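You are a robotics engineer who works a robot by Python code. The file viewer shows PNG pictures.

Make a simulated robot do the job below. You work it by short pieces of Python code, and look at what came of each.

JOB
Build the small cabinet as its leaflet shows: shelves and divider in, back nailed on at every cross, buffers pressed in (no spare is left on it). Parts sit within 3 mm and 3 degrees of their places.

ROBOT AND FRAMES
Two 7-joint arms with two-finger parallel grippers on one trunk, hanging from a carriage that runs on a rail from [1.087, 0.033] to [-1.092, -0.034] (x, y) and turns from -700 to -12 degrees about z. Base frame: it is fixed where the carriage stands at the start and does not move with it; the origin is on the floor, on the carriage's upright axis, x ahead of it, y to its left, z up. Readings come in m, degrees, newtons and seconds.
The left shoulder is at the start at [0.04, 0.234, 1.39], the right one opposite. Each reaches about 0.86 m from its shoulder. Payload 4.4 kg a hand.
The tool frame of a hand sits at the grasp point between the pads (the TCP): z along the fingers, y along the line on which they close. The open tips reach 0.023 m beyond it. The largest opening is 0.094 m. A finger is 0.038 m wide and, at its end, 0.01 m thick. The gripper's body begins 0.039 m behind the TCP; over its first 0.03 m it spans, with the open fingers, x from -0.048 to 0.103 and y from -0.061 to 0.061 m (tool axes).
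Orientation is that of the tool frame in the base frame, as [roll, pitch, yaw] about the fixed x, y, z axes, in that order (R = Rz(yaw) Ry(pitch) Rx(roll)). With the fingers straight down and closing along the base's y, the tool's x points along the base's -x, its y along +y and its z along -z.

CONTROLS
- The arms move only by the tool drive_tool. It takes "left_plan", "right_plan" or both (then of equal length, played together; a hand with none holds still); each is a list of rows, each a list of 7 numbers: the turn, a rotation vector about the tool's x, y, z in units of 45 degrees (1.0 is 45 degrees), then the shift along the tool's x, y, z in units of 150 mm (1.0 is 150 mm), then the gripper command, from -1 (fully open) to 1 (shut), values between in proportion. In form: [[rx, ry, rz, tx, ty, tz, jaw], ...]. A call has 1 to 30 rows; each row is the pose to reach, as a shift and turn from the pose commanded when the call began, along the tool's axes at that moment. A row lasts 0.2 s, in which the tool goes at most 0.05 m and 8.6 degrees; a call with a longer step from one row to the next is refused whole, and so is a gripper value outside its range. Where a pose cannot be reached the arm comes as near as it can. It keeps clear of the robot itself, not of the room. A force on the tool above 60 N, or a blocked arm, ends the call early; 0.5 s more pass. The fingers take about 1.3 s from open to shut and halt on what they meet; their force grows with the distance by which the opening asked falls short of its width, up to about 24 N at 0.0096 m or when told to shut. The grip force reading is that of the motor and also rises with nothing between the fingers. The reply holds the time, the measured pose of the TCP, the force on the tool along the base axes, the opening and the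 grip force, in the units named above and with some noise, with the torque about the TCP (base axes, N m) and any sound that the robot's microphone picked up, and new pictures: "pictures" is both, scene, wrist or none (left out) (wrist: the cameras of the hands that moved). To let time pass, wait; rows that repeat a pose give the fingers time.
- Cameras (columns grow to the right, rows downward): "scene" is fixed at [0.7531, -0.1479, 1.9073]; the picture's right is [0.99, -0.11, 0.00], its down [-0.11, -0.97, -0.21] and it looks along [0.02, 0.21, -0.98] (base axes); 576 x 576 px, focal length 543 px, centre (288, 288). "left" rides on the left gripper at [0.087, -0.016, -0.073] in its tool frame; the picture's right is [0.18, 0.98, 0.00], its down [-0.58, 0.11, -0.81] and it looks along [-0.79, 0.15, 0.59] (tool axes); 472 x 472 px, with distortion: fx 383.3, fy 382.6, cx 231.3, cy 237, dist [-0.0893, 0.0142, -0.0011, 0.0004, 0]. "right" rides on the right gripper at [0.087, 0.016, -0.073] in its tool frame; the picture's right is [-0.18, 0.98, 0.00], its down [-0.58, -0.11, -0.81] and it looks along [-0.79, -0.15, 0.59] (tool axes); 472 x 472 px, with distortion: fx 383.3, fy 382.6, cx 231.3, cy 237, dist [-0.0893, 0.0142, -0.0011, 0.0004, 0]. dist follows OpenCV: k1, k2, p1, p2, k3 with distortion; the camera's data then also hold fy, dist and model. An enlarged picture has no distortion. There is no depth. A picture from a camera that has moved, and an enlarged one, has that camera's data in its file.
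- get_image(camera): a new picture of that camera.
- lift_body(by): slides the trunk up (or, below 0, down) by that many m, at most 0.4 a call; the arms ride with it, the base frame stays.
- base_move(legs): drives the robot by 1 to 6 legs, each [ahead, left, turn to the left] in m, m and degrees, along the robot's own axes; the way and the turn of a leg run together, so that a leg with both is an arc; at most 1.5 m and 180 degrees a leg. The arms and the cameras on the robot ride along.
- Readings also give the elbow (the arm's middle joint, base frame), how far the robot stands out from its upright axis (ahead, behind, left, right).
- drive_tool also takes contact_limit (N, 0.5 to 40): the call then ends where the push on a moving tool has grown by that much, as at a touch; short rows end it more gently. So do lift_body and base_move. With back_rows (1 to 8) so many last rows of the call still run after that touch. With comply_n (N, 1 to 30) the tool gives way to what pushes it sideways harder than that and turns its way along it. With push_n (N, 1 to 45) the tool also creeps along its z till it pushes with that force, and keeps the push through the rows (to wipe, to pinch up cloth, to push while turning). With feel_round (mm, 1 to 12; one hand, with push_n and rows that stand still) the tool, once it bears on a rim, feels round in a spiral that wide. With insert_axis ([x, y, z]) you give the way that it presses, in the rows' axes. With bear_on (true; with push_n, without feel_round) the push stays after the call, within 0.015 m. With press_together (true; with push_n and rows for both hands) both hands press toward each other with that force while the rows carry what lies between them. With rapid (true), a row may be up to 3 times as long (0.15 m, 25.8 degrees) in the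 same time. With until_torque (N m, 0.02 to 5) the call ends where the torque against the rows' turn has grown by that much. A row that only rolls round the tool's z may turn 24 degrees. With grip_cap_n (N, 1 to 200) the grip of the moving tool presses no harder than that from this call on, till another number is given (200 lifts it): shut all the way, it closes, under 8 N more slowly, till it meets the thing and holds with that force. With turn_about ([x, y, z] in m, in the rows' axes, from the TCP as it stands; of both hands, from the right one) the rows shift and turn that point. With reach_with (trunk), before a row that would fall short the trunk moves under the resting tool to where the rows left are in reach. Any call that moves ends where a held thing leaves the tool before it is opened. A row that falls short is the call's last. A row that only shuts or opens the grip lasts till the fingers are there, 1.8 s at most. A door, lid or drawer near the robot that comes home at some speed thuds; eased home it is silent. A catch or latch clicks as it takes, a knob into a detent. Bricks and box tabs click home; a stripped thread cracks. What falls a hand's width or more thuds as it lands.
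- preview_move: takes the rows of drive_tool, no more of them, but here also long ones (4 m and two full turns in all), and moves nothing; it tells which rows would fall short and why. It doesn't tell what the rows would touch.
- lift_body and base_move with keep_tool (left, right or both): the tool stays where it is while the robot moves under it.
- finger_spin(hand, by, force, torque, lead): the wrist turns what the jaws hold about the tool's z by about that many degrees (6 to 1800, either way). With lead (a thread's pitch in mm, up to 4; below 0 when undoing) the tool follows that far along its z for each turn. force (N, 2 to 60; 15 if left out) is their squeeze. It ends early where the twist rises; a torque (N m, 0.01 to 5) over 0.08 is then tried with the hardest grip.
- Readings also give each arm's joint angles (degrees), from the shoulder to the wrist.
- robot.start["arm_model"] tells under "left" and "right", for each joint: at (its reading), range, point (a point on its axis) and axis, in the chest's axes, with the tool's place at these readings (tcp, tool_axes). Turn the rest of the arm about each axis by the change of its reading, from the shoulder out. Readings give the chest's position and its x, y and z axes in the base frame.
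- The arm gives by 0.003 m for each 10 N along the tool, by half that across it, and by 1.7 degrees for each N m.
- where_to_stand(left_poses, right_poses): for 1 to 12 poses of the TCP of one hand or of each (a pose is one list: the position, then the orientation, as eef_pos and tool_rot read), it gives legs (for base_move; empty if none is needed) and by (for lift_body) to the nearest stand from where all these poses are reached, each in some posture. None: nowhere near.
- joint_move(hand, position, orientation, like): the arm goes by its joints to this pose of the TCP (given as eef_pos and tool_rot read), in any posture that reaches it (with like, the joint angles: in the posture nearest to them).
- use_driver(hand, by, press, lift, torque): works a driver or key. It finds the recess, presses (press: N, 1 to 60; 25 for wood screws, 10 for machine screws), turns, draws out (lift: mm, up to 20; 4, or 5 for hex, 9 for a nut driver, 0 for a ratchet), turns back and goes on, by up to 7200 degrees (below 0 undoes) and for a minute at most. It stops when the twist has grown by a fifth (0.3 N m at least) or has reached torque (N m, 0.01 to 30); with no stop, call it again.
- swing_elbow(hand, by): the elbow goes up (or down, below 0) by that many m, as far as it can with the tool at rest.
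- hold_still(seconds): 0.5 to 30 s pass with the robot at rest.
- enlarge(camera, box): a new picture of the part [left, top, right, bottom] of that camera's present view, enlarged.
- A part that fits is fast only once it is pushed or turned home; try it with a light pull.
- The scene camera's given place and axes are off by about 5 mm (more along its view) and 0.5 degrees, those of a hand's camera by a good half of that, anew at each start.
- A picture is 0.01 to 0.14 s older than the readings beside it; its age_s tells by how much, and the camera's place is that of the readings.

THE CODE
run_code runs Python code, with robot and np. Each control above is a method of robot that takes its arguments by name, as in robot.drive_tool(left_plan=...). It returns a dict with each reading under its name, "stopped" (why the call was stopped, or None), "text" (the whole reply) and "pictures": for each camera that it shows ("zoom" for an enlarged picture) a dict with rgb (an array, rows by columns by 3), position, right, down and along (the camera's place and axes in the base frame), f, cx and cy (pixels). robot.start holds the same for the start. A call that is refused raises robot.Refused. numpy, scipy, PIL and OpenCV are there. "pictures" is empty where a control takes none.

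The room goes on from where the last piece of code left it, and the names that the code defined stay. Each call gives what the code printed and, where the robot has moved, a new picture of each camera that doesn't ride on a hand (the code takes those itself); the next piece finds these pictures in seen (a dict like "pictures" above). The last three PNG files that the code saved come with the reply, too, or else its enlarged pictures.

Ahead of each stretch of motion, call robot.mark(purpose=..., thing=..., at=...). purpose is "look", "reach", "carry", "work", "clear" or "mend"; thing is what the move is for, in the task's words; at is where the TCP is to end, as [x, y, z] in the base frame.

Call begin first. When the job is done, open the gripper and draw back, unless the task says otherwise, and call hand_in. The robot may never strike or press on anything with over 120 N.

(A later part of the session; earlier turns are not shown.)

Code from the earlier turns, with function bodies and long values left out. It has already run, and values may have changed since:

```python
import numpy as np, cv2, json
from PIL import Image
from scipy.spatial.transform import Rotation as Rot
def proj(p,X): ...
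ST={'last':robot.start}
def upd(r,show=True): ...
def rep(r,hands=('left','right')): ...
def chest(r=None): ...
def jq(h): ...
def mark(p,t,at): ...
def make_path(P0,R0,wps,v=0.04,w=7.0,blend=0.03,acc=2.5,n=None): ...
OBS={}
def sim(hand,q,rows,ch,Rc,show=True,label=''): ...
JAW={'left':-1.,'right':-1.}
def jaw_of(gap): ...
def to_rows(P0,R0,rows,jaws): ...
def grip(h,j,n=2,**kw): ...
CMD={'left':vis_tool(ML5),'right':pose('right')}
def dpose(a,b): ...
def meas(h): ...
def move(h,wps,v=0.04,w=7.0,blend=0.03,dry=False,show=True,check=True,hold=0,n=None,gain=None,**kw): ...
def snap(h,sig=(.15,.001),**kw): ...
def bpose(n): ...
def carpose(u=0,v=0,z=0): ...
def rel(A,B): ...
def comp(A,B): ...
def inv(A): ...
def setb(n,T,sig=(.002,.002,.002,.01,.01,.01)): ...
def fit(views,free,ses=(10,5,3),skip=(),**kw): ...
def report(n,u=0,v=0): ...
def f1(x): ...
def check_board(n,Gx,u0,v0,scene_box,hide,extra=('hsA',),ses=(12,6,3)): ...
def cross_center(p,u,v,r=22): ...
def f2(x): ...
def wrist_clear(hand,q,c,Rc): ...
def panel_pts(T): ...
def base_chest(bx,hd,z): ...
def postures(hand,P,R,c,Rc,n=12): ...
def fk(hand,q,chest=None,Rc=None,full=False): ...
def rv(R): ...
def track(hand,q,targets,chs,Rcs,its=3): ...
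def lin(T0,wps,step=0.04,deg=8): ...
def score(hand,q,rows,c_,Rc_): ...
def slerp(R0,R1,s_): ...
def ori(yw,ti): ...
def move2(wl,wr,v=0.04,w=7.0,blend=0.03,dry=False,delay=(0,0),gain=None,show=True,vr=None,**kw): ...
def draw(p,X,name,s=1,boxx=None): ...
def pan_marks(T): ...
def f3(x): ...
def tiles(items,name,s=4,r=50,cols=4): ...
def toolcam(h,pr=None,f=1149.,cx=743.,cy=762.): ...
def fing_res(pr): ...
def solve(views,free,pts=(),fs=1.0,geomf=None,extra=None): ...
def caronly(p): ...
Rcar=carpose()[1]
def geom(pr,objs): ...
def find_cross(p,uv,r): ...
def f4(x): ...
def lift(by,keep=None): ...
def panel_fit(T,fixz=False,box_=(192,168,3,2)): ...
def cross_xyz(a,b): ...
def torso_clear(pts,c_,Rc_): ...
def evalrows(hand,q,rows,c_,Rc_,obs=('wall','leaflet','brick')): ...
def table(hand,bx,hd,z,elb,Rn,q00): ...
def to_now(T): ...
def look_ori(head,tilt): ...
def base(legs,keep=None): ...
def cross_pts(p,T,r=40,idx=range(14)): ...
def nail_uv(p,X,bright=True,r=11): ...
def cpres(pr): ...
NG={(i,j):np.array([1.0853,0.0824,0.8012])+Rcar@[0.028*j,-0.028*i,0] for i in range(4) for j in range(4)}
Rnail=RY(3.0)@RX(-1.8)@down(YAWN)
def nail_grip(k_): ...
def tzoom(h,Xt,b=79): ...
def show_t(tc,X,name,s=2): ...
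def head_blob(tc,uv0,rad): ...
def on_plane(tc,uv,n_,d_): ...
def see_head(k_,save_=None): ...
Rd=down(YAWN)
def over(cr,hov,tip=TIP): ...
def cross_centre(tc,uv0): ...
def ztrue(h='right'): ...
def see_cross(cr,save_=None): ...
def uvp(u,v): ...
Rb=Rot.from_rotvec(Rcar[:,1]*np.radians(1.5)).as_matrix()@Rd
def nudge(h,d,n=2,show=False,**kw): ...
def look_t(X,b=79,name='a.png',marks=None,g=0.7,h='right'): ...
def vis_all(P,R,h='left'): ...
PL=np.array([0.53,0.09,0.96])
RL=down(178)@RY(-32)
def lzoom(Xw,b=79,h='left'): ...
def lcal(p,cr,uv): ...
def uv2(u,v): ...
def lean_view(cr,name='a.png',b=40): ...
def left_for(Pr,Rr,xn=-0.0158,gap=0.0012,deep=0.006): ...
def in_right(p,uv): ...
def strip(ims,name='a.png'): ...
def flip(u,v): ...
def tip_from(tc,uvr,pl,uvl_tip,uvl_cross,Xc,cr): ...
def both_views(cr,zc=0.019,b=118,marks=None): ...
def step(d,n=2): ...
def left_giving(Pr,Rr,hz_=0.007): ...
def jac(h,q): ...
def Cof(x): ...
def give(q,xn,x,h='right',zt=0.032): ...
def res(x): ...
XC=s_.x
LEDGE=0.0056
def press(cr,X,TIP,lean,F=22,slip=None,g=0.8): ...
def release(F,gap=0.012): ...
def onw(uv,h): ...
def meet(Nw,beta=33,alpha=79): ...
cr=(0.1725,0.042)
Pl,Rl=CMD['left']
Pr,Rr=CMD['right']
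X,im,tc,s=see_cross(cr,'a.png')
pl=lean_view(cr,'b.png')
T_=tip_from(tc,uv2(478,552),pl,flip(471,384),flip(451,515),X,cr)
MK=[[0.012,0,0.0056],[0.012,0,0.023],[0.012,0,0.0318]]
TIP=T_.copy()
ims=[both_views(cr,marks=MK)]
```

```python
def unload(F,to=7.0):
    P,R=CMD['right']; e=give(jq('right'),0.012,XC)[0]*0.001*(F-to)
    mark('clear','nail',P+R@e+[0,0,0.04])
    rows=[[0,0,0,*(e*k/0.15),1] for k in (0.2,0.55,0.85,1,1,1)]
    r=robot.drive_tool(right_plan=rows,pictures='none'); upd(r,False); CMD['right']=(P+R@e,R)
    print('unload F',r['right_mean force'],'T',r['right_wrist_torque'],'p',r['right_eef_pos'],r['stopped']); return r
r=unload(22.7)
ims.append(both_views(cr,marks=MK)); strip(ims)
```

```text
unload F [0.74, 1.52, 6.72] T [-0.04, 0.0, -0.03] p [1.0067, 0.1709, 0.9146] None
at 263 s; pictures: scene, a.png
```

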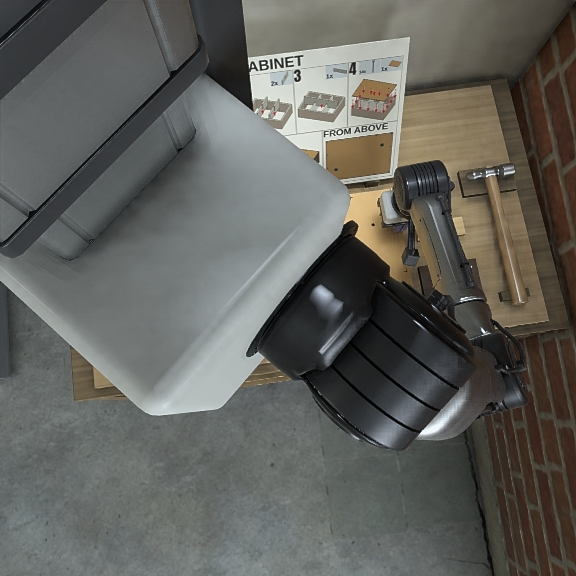

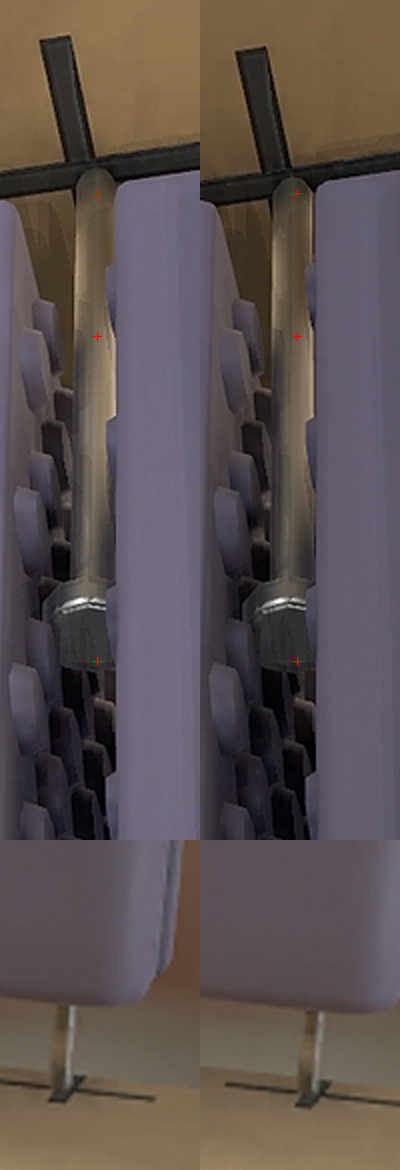

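```python
r=grip('right',jaw_of(0.012),1,pictures='none')
ims.append(both_views(cr,marks=MK)); strip(ims)
```

```text
t=263.8 stopped=None base=[0.6417, 0.0219, 42.7] chest_z=1.4908
 right: p=[1.0066, 0.1709, 0.9147] rot=[179.9, -0.2, -88.0] F=[0.3, -0.6, -0.4] T=[0.02, -0.02, 0.02] gap=0.0122 grip=0.1 q=[18.3, 26.1, -58.5, 90.1, 29.7, -79.3, 2.2] elb=[1.0146, -0.1414, 1.166]
 extra: {'left_mean force': [0.27, 0.0, -0.08], 'right_mean force': [-0.09, -0.03, 0.17], "right joints allow a turn about the tool's z of": [190.0, -220.0]}
at 264 s; pictures: scene, a.png
```

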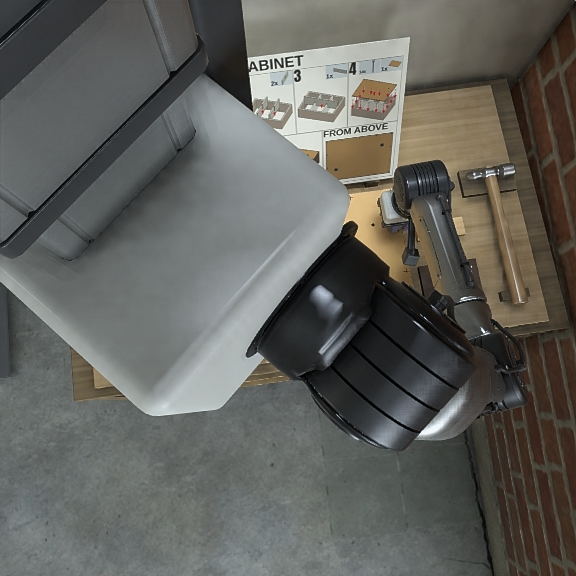

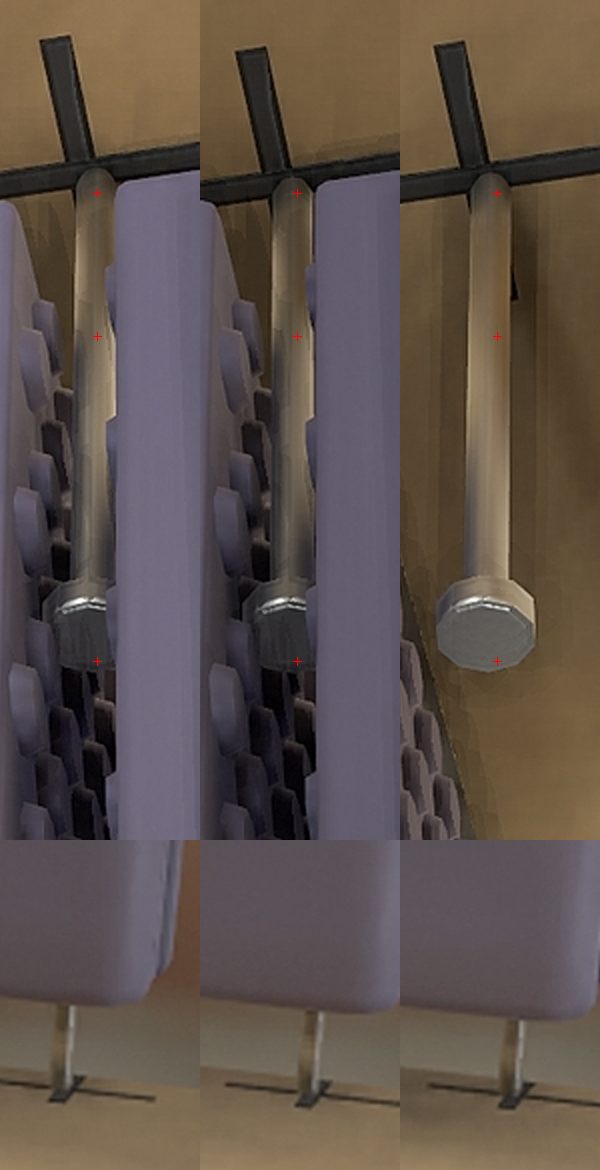

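```python
print('Rb z',Rb[:,2],'Rnail z',Rnail[:,2],'Rd',Rd)
STARTED=[(0.1725,0.1225),(0.1725,0.042)]
def tilt(lx,ly,R=None):
    R=Rd if R is None else R
    up=np.array([np.tan(np.radians(lx)),np.tan(np.radians(ly)),1]); up/=np.linalg.norm(up)
    return Rot.from_rotvec(np.cross(-R[:,2],up)).as_matrix()@R
Rk=tilt(2.0,-1.0); print(Rk[:,2])
NX=0.012; HZ=0.0078
def nail_grip(k_): return NG[k_]-Rk@[NX,0,HZ],Rk
def to_block(k_,dry=False,**kw):
    P,R=CMD['right']; Pg,Rg=nail_grip(k_); Ph=Pg-Rg[:,2]*0.028
    up=np.r_[P[:2],0.957]
    # stay high until the gripper is past the cabinet's right wall
    via=np.array([max(Ph[0]-0.012,1.09),Ph[1],0.945])
    mark('reach','nail',Pg)
    wps=[(up,R,jaw_of(0.012)),(via,Rg),(Ph+[0,0,0.03],Rg),(Ph,Rg)]
    rows=make_path(P,R,wps,0.04,7,0.018)
    if dry: print(np.array([x[0] for x in rows]).round(4))
    return move('right',wps,v=0.04,blend=0.018,dry=dry,pictures='none',**kw)
to_block((0,1),dry=True)
print(OBS.keys())
```

```text
Rb z [-0.0262 -0.0008 -0.9997] Rnail z [-0.0523 -0.0314 -0.9981] Rd [[ 0.0318 -0.9995 -0.    ]
 [-0.9995 -0.0318 -0.    ]
 [ 0.      0.     -1.    ]]
[-0.0349  0.0174 -0.9992]
[[1.006  0.1693 0.9198]
 [1.0062 0.1691 0.9413]
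 [1.0223 0.1566 0.955 ]
 [1.0508 0.1345 0.9514]
 [1.0793 0.1124 0.9478]
 [1.102  0.0959 0.9361]
 [1.1088 0.0947 0.902 ]
 [1.1135 0.0947 0.8661]
 [1.1142 0.0947 0.8444]
 [1.1142 0.0947 0.8372]]
sim 10 rows q [ 18.  31. -54.  69.  41. -60. -18.] elb [ 1.033 -0.167  1.179] err 0.0 0.0 margin 31.0 j 6 {'carcass': (0.046, 'body')}
dict_keys(['wall', 'brick', 'bench', 'leaflet', 'carcass'])
at 264 s; pictures: none, as the robot has not moved
```

```python
k=(0,1); r=to_block(k)
X,im=see_head(k,'a.png')
```

```text
sim 10 rows q [ 18.  31. -54.  69.  41. -60. -18.] elb [ 1.033 -0.167  1.179] err 0.0 0.0 margin 31.0 j 6 {'carcass': (0.046, 'body')}
t=266.3 stopped=None base=[0.6417, 0.0219, 42.7] chest_z=1.4908
 right: p=[1.1168, 0.0956, 0.8387] rot=[177.9, 1.1, -88.0] F=[0.4, -0.4, -0.5] T=[0.0, -0.01, 0.0] gap=0.0122 grip=0.0 q=[18.4, 30.7, -53.7, 69.0, 40.7, -60.7, -18.5] elb=[1.0342, -0.1655, 1.1782]
 extra: {"right joints allow a turn about the tool's z of": [240.0, -170.0]}
  vs cmd: tcp [2.6 0.9 1.5] [0.03 0.13 0.2 ] cam [3.9 1.4 2.7] [0.04 0.11 0.01] fk [3.5 1.4 1.3] [0.06 0.02 0.24]
head in tool [12.1  3.1 37.4] expected [12.2  0.6 37.3] dia 3.41
at 266 s; pictures: scene, a.png
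```

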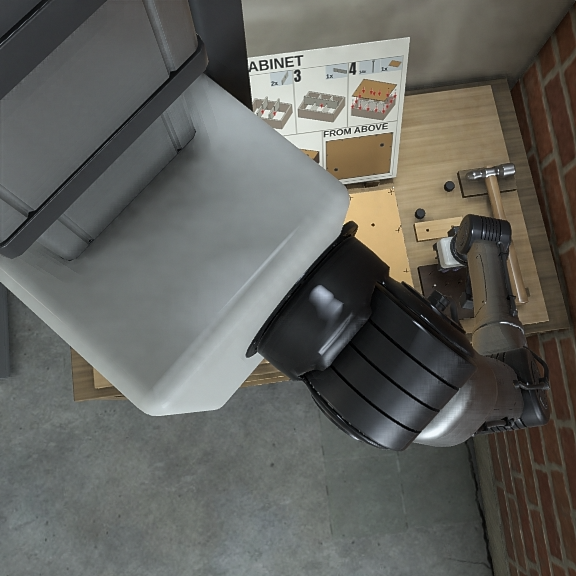

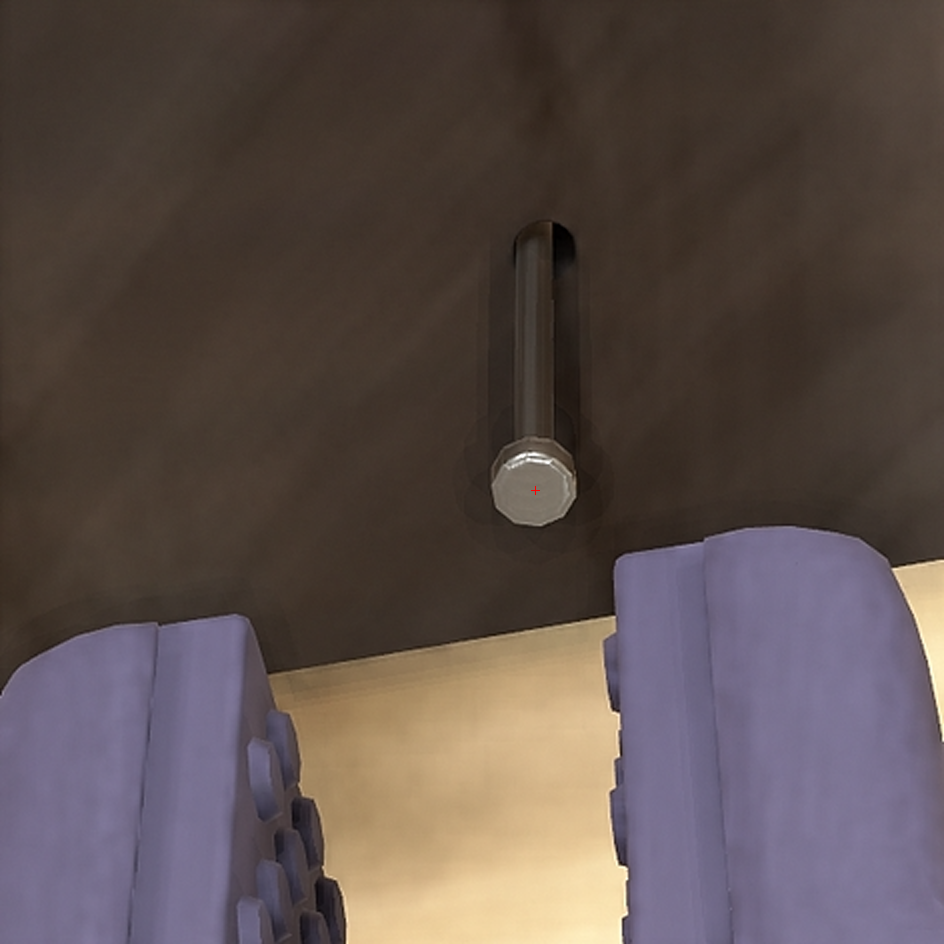

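```python
Y0=-0.00035
def down_on(X,k_):
    P,R=CMD['right']; d=X-np.array([NX,Y0,HZ])
    mark('reach','nail',P+R@d)
    a=[np.r_[d[:2]*k1,d[2]*k2] for k1,k2 in((0.6,0.15),(1,0.5),(1,0.85),(1,1))]
    r=robot.drive_tool(right_plan=[[0,0,0,*(x/0.15),jaw_of(0.010)] for x in a],pictures='none'); upd(r,False); CMD['right']=(P+R@d,R); JAW['right']=jaw_of(0.010)
    print('down',(d*1000).round(1),r['right_eef_pos'],r['right_contact_force'],r['stopped']); return r
r=down_on(X,k)
HM=[[NX,Y0,0.0056],[NX,Y0,HZ],[NX,Y0,0.0245]]
tc=look_t([0.012,0,0.014],100,'a.png',marks=HM)
```

```text
down [ 0.1  3.4 29.6] [1.1093, 0.096, 0.8094] [-0.4, 0.4, -0.7] None
at 268 s; pictures: scene, a.png
```

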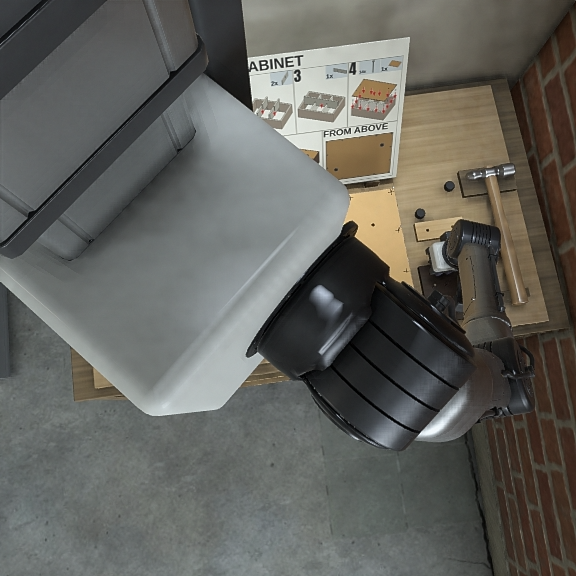

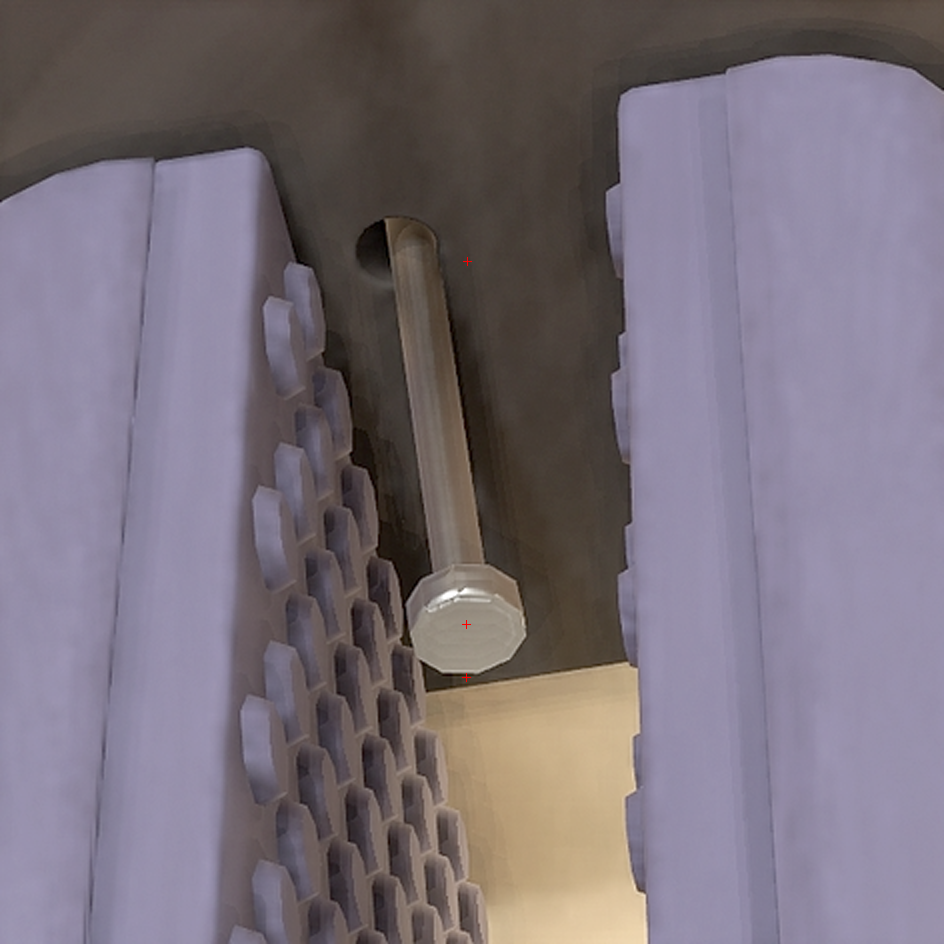

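```python
def err(h='right'):
    a,b,c=meas(h); m=np.mean([a[0],b[0],c[0]],0); return CMD[h][1].T@(m-CMD[h][0])
print('err tool',(err()*1000).round(1))
P,R=CMD['right']; mark('reach','nail',P+R@[0,-0.0021,0])
r=nudge('right',[0,-2.1,0],n=1)
print('err tool',(err()*1000).round(1))
tc=look_t([0.012,0,0.014],100,'a.png',marks=HM)
```

```text
err tool [-0.6  0.7 -0.5]
err tool [-0.5  2.4 -0.4]
at 268 s; pictures: scene, a.png
```

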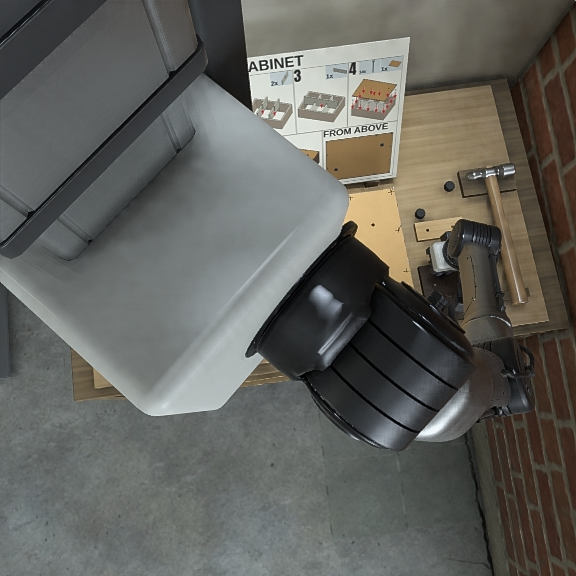

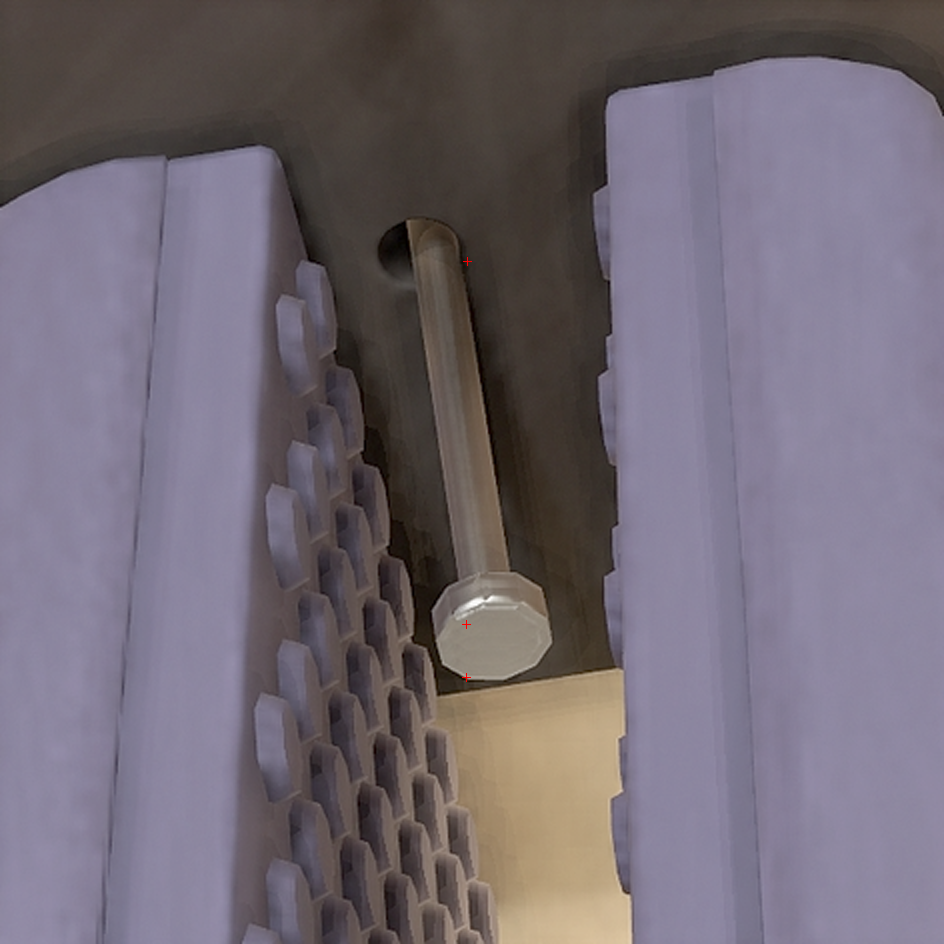

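```python
P,R=CMD['right']
r=move('right',[(P+R@[0,-0.0013,0],R,1.0)],n=1,check=False,gain=0,show=False,pictures='none')
r=grip('right',1.0,1,pictures='none')
print('err tool',(err()*1000).round(1))
tc=look_t([0.012,0,0.014],100,'a.png',marks=HM)
```

```text
t=269.6 stopped=None base=[0.6417, 0.0219, 42.7] chest_z=1.4908
 right: p=[1.1119, 0.0955, 0.8094] rot=[178.2, 0.8, -88.1] F=[-2.7, 0.0, 2.4] T=[-0.05, 0.01, -0.01] gap=0.0024 grip=24.1 q=[18.6, 27.2, -54.2, 61.5, 40.1, -56.7, -20.6] elb=[1.0217, -0.1438, 1.1684]
 extra: {'left_mean force': [0.3, 0.0, -0.59], 'right_mean force': [-0.98, 0.61, 3.43], "right joints allow a turn about the tool's z of": [240.0, -170.0]}
err tool [-0.6  1.9 -0.6]
at 270 s; pictures: scene, a.png
```

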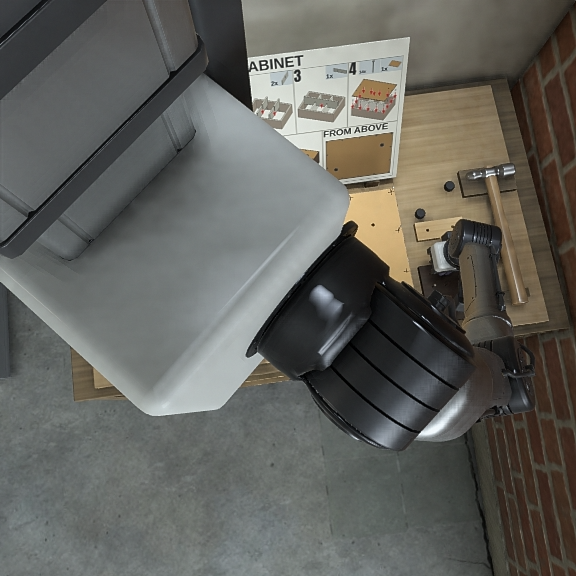

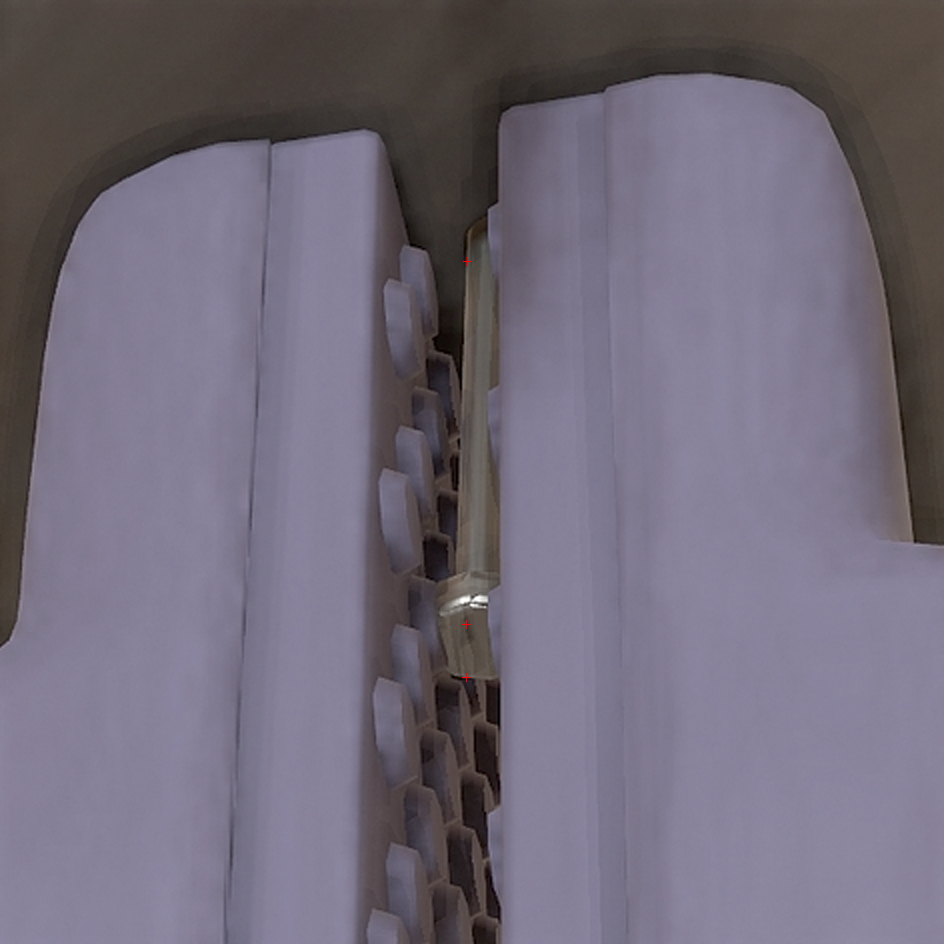

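```python
def to_cross(cr,Rc=None,dry=False,hov=0.008):
    Rc=Rd if Rc is None else Rc
    P,R=CMD['right']; Pe=cross_xyz(*cr)+[0,0,hov]-Rc@TIP
    mark('carry','nail',Pe)
    P1=P-R[:,2]*0.03; P2=np.r_[P1[:2]-[0.004,0],0.962]; P3=np.r_[Pe[:2],0.962]
    L=np.linalg.norm(P3-P2)
    if L>0.2: wps=[(P1,R),(P2,R),((P2+P3)/2+[0,0,0.012],Rc),(P3,Rc),(Pe,Rc)]
    else: wps=[(P1,R),(P2,R),(P3,Rc),(Pe,Rc)]
    rows=make_path(P,R,wps,0.036,7,0.018)
    # ease the first rows, while the point is still in its hole
    rows=[(P-R[:,2]*0.004,R,0),(P-R[:,2]*0.012,R,0)]+[x for x in rows if x[0][2]>P[2]+0.02]
    sim('right',jq('right'),rows,*chest(),label='sim')
    if dry: print(np.array([x[0] for x in rows]).round(4)); return
    r=robot.drive_tool(right_plan=to_rows(P,R,rows,[1.0]*len(rows)),pictures='none'); upd(r,False); CMD['right']=rows[-1][:2]
    rep(r,['right']); print('err',(err()*1000).round(1)); return r
TIP=np.array([0.012,0,0.034]); cr=(0.1725,-0.042)
to_cross(cr,dry=True)
```

```text
sim 12 rows q [ 11.  37. -56. 102.  30. -77.   3.] elb [ 1.023 -0.226  1.186] err 0.0 0.0 margin 34.0 j 6 {'carcass': (0.046, 'body')}
[[1.1139 0.0953 0.8131]
 [1.1141 0.0951 0.8211]
 [1.1144 0.0949 0.8359]
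 [1.1138 0.0948 0.8695]
 [1.1127 0.0948 0.903 ]
 [1.1116 0.0948 0.9365]
 [1.1011 0.0939 0.9603]
 [1.0693 0.0911 0.962 ]
 [1.0359 0.0881 0.962 ]
 [1.0122 0.086  0.9522]
 [1.0105 0.0858 0.9338]
 [1.0105 0.0858 0.9271]]
at 270 s; pictures: none, as the robot has not moved
```

```python
r=to_cross(cr)
X,im,tc,s=see_cross(cr,None); pl=lean_view(cr,'b.png')
tc2=look_t([0.012,0,0.022],118,'a.png',marks=MK)
```

```text
sim 12 rows q [ 11.  37. -56. 102.  30. -77.   3.] elb [ 1.023 -0.226  1.186] err 0.0 0.0 margin 34.0 j 6 {'carcass': (0.046, 'body')}
t=272.4 stopped=None base=[0.6417, 0.0219, 42.7] chest_z=1.491
 right: p=[1.0112, 0.0861, 0.9257] rot=[180.0, 0.1, -88.0] F=[-1.2, 0.5, 0.4] T=[-0.01, 0.01, 0.01] gap=0.0024 grip=23.5 q=[10.7, 37.4, -56.3, 101.8, 29.9, -77.0, 3.3] elb=[1.023, -0.2278, 1.1871]
 extra: {"right joints allow a turn about the tool's z of": [210.0, -230.0]}
err [-0.1 -0.3  1.5]
cross in tool [13.   0.7 40.8] expected [12.  -0.  40.8] score 0.82
at 272 s; pictures: scene, b.png, a.png
```

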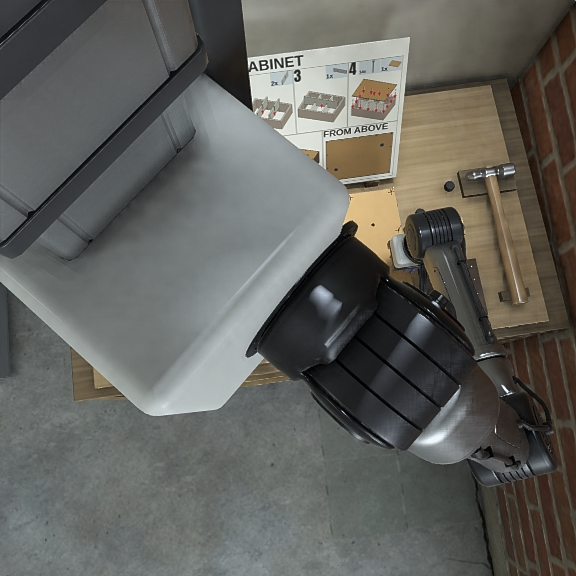

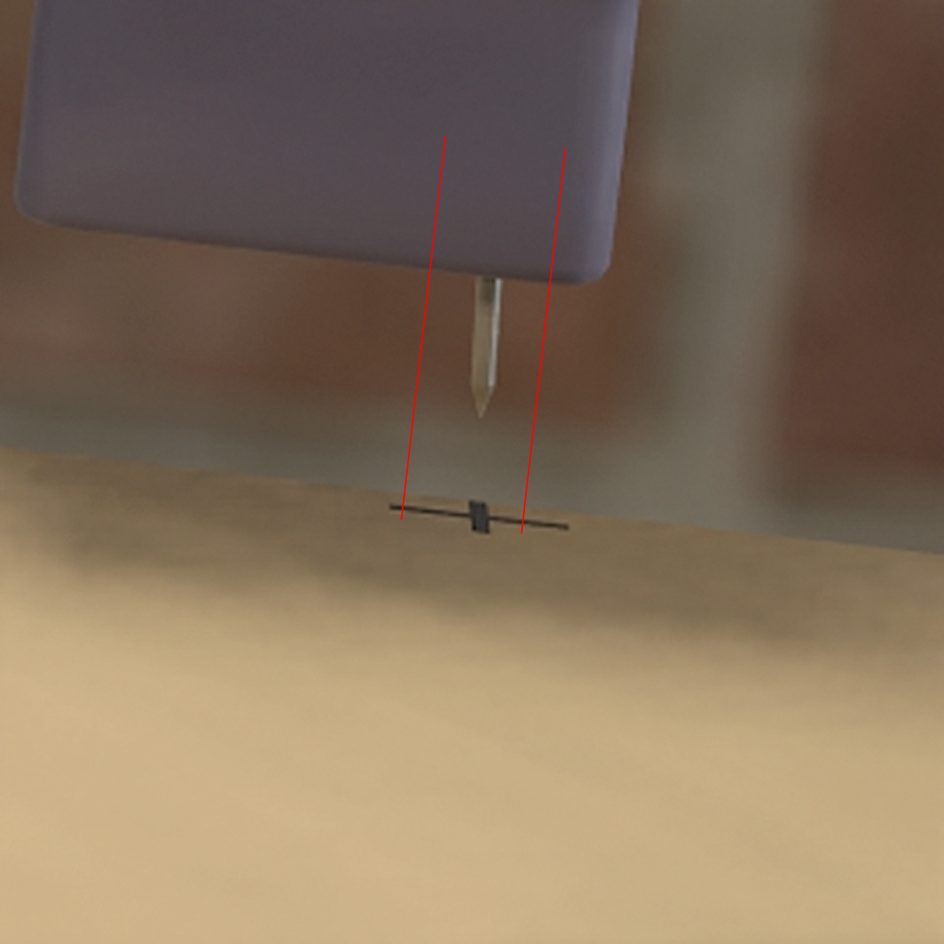

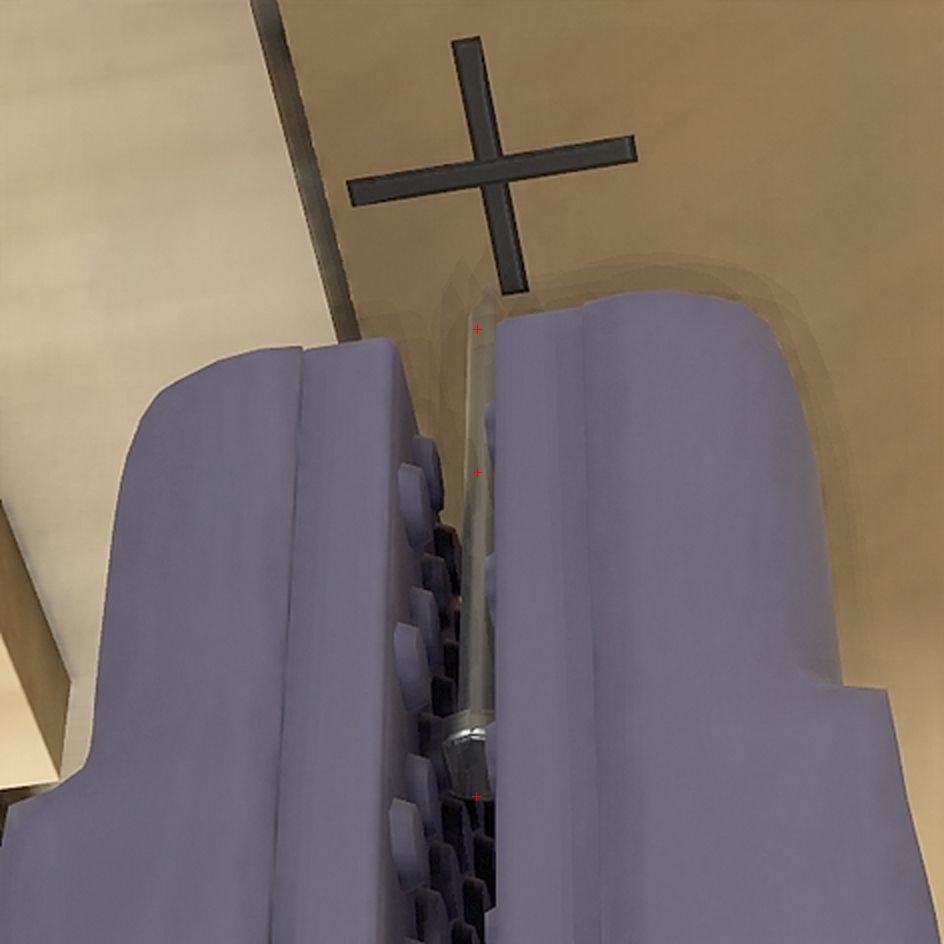

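```python
def lean_l(pl,a,b,Xw):
    """lean (rad) of the nail towards tool +x, from two points of its shank in the left picture"""
    P,R=CMD['right']; n_=Rcar[:,0]; A=[on_plane(pl,flip(*p),n_,Xw@n_) for p in (a,b)]; d=R.T@(A[1]-A[0]); return np.arctan2(d[0],d[2])
def press2(cr,X,T,ln,F=22,slip=None,g=0.8,k=1.0,off=(0,0)):
    P,R=CMD['right']; n=np.array([np.tan(ln[0]*k),np.tan(ln[1]*k),1.]); n/=np.linalg.norm(n)
    w=np.cross(R@n,[0,0,-1.]); gv=R@give(jq('right'),0.012,XC)[0]*0.001
    slip=max(0,T[2]-0.0262-LEDGE) if slip is None else slip
    d=R@np.r_[(X[:2]+off-T[:2])*g,X[2]-T[2]]; T0=P+R@T
    Rn=Rot.from_rotvec(w).as_matrix()@R; rows=[]
    for k1,k2 in((0.6,0.3),(1,0.72),(1,1)):
        Ri=Rot.from_rotvec(w*k1).as_matrix()@R; rows.append((T0+np.r_[d[:2]*k1,d[2]*k2]-Ri@T,Ri,0))
    e=-gv*F+[0,0,-slip-0.0015]; P1=rows[-1][0]
    rows+=[(P1+np.r_[e[:2]*k1,e[2]*k2],Rn,0) for k1,k2 in((0.2,0.22),(0.5,0.46),(0.78,0.7),(0.94,0.88),(1,1),(1,1),(1,1))]
    mark('work','nail',P1+[0,0,-slip-0.0015])
    r=robot.drive_tool(right_plan=to_rows(P,R,rows,[1.0]*len(rows)),pictures='none'); upd(r,False); CMD['right']=rows[-1][:2]; ST['gv']=gv
    print('press',(d*1000).round(1),(e*1000).round(1),'tilt',np.degrees(w).round(1),'F',r['right_mean force'],'T',r['right_wrist_torque'],'p',r['right_eef_pos'],r['stopped']); return r
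def unload(F,to=7.0):
    P,R=CMD['right']; e=R.T@ST['gv']*(F-to)
    mark('clear','nail',P+R@e+[0,0,0.04])
    rows=[[0,0,0,*(e*k/0.15),1] for k in (0.2,0.55,0.85,1,1,1)]
    r=robot.drive_tool(right_plan=rows,pictures='none'); upd(r,False); CMD['right']=(P+R@e,R)
    print('unload F',r['right_mean force'],'T',r['right_wrist_torque'],'p',r['right_eef_pos'],r['stopped']); return r
T_=tip_from(tc2,uv2(488,290),pl,flip(481,417),flip(479,517),X,cr); lx=lean_l(pl,(489,280),(481,417),cross_xyz(*cr))
print('tip',(T_*1000).round(2),'cross',(X*1000).round(2),'lean',np.degrees(lx))
r=press2(cr,X,T_,(lx,np.radians(1.0)))
ims=[both_views(cr,marks=MK)]; strip(ims)
```

```text
tip [12.27  0.5  34.09] cross [12.99  0.74 40.85] lean 3.137444240305498
press [-0.2 -0.6 -6.8] [ -2.2  -2.2 -12.1] tilt [ 3.2 -0.9  0. ] F [-1.11, -0.04, 15.96] T [-0.18, 0.07, -0.01] p [1.01, 0.0825, 0.9129] None
at 275 s; pictures: scene, a.png
```

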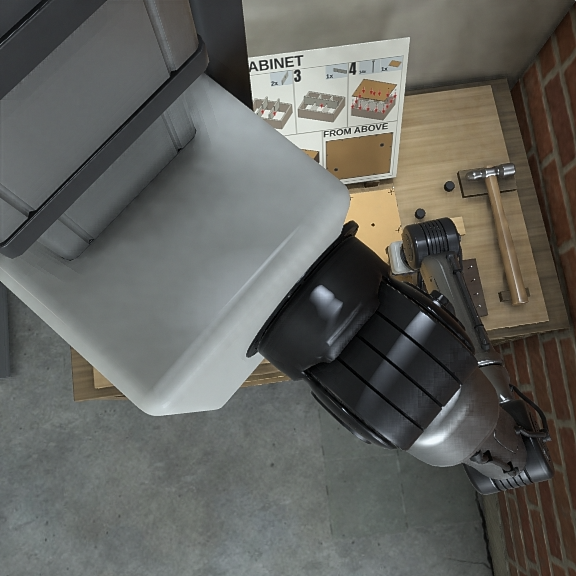

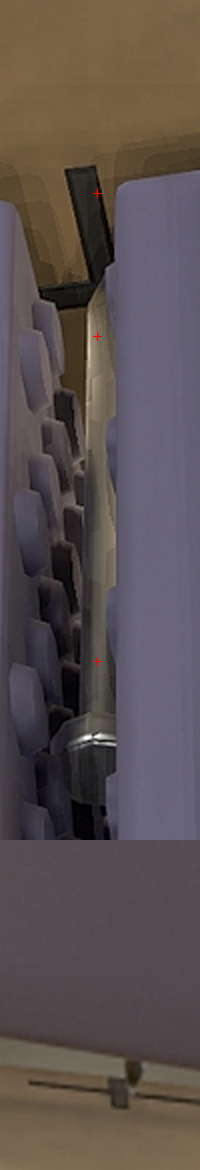

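```python
def more(dF,dz=0.0,n=4):
    P,R=CMD['right']; e=R.T@(-ST['gv']*dF+[0,0,-dz])
    rows=[[0,0,0,*(e*k/0.15),1] for k in list(np.arange(1,n+1)/n)+[1,1]]
    r=robot.drive_tool(right_plan=rows,pictures='none'); upd(r,False); CMD['right']=(P+R@e,R)
    print('more',(e*1000).round(1),'F',r['right_mean force'],'T',r['right_wrist_torque'],'p',r['right_eef_pos'],'gap',r['right_finger_gap'],r['stopped']); return r
r=more(5,0.0012)
ims.append(both_views(cr,marks=MK)); strip(ims)
```

```text
more [0.6 0.6 3.1] F [-0.56, -0.23, 16.19] T [-0.16, -0.02, 0.02] p [1.0091, 0.0821, 0.9109] gap 0.0024 None
at 276 s; pictures: scene, a.png
```

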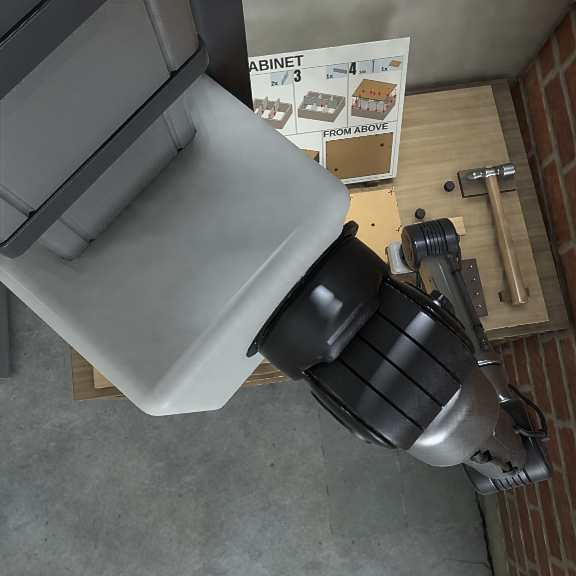

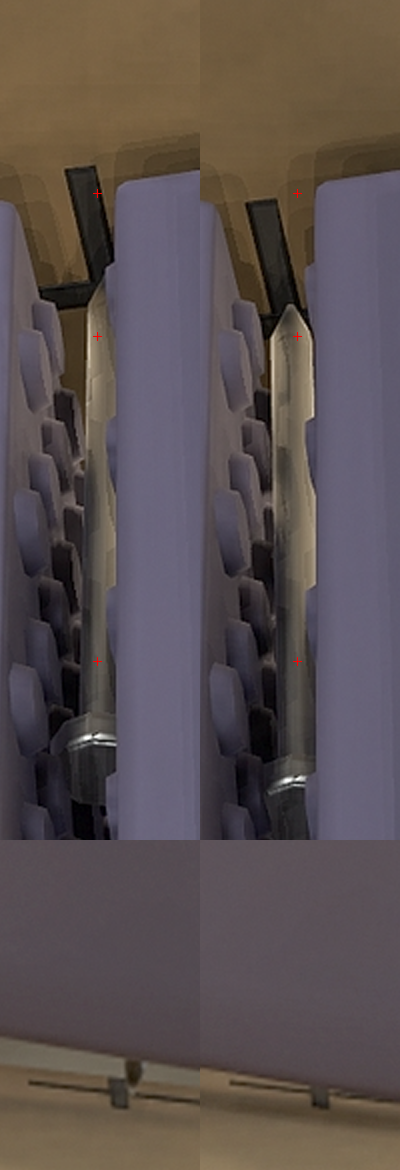

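```python
def padmap(h,y,name,x0=-0.022,x1=0.022,z0=-0.02,z1=0.026,s=20000):
    W=int((x1-x0)*s);H=int((z1-z0)*s); out=np.zeros((H,W,3),np.float32); wt=np.zeros((H,W),np.float32)
    xs,zs=np.meshgrid(x0+(np.arange(W)+.5)/s,z0+(np.arange(H)+.5)/s); Xs=np.stack([xs.ravel(),np.full(xs.size,y),zs.ravel()],1)
    for cx_,cz_ in((-0.01,0.012),(0.01,0.012),(-0.01,-0.008),(0.01,-0.008)):
        tc=tzoom(h,np.array([cx_,y,cz_]),118); uv=proj(tc,Xs).astype(np.float32); U=uv[:,0].reshape(H,W);V=uv[:,1].reshape(H,W)
        im=cv2.remap(tc['rgb'],U,V,cv2.INTER_CUBIC).astype(np.float32); w=np.clip(np.minimum(np.minimum(U,471-U),np.minimum(V,471-V)),0,60)
        out+=im*w[...,None]; wt+=w
    out=out/np.maximum(wt,1e-3)[...,None]; g=out.mean(2); lo,hi=np.percentile(g[wt>0],[3,80]); out=np.clip((out-lo*0.8)/(hi*1.15-lo*0.8),0,1)*255; out=out.astype(np.uint8).copy()
    for x in np.arange(-20,21,5): cv2.line(out,(int((x/1000-x0)*s),0),(int((x/1000-x0)*s),15),(255,0,0),1); cv2.putText(out,str(x),(int((x/1000-x0)*s)-8,30),0,0.45,(255,0,0),1)
    for z in np.arange(-15,26,5): cv2.line(out,(0,int((z/1000-z0)*s)),(15,int((z/1000-z0)*s)),(255,0,0),1); cv2.putText(out,str(z),(18,int((z/1000-z0)*s)+4),0,0.45,(255,0,0),1)
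    Image.fromarray(out).save(name)
padmap('left',0.047,'a.png')
p=robot.enlarge(camera='scene',box=[400,160,496,256])['pictures']['zoom']; Image.fromarray(p['rgb']).save('b.png')
Image.fromarray(robot.get_image(camera='left')['pictures']['left']['rgb']).resize((944,944),Image.BICUBIC).save('c.png')
```

```text
at 276 s; pictures: a.png, b.png, c.png
```

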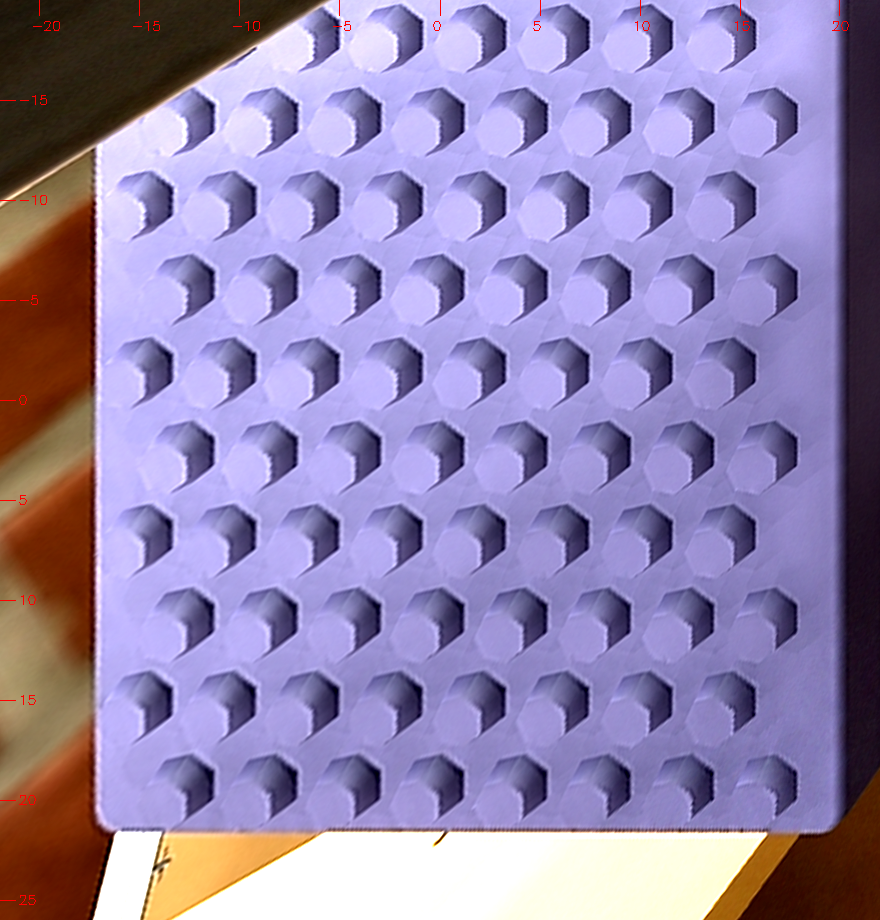

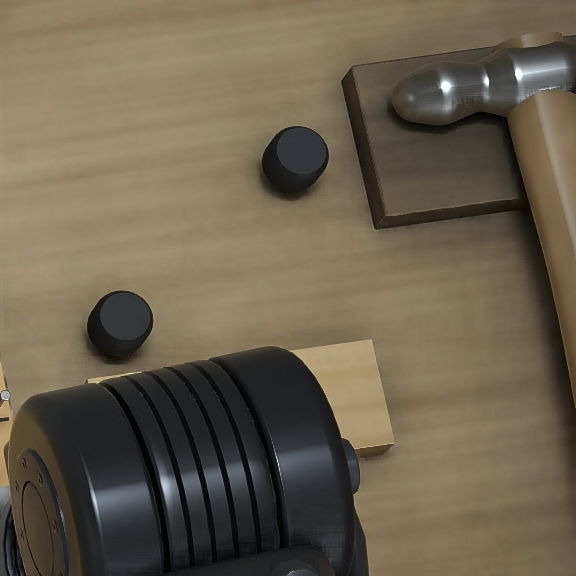

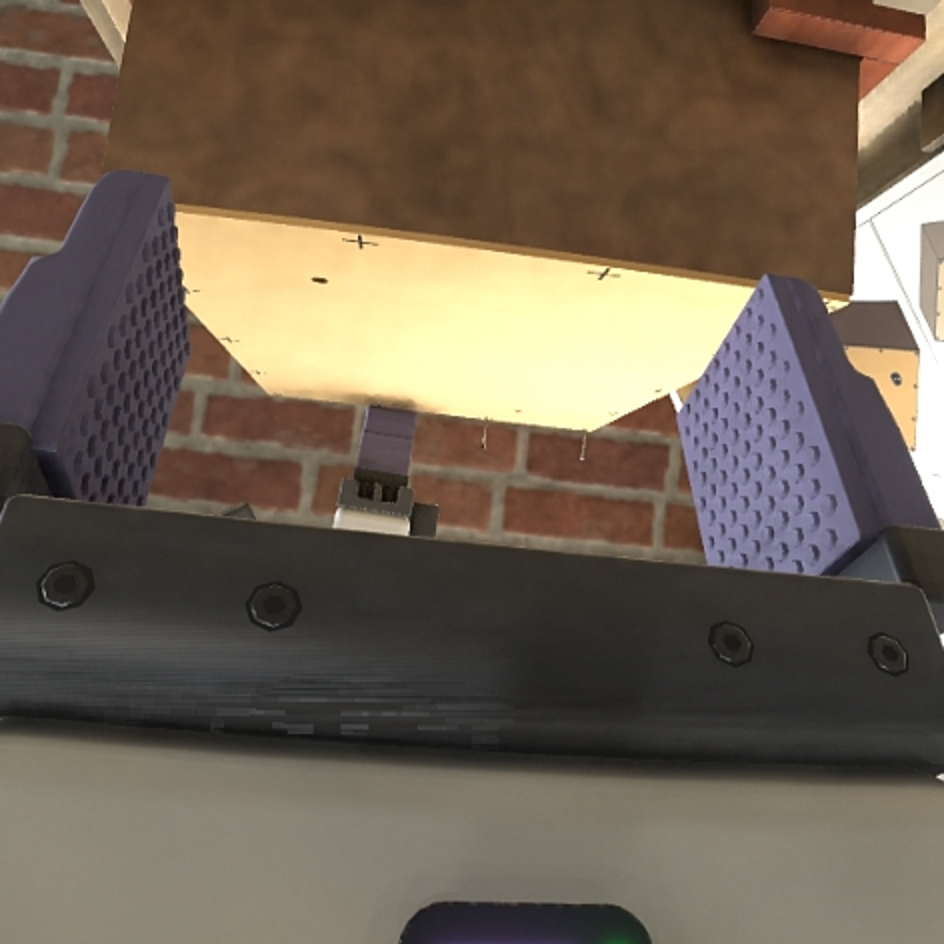

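```python
r=more(5,0.001)
ims.append(both_views(cr,marks=MK)); strip(ims)
tc2=look_t([0.012,0,0.012],118,'b.png',marks=[[0.012,0,0],[0.012,0,0.0056],[0.012,0,0.023]])
```

```text
more [0.6 0.6 2.9] F [1.79, 1.22, 17.7] T [-0.16, -0.07, 0.01] p [1.0093, 0.0822, 0.9101] gap 0.0024 None
at 277 s; pictures: scene, a.png, b.png
```

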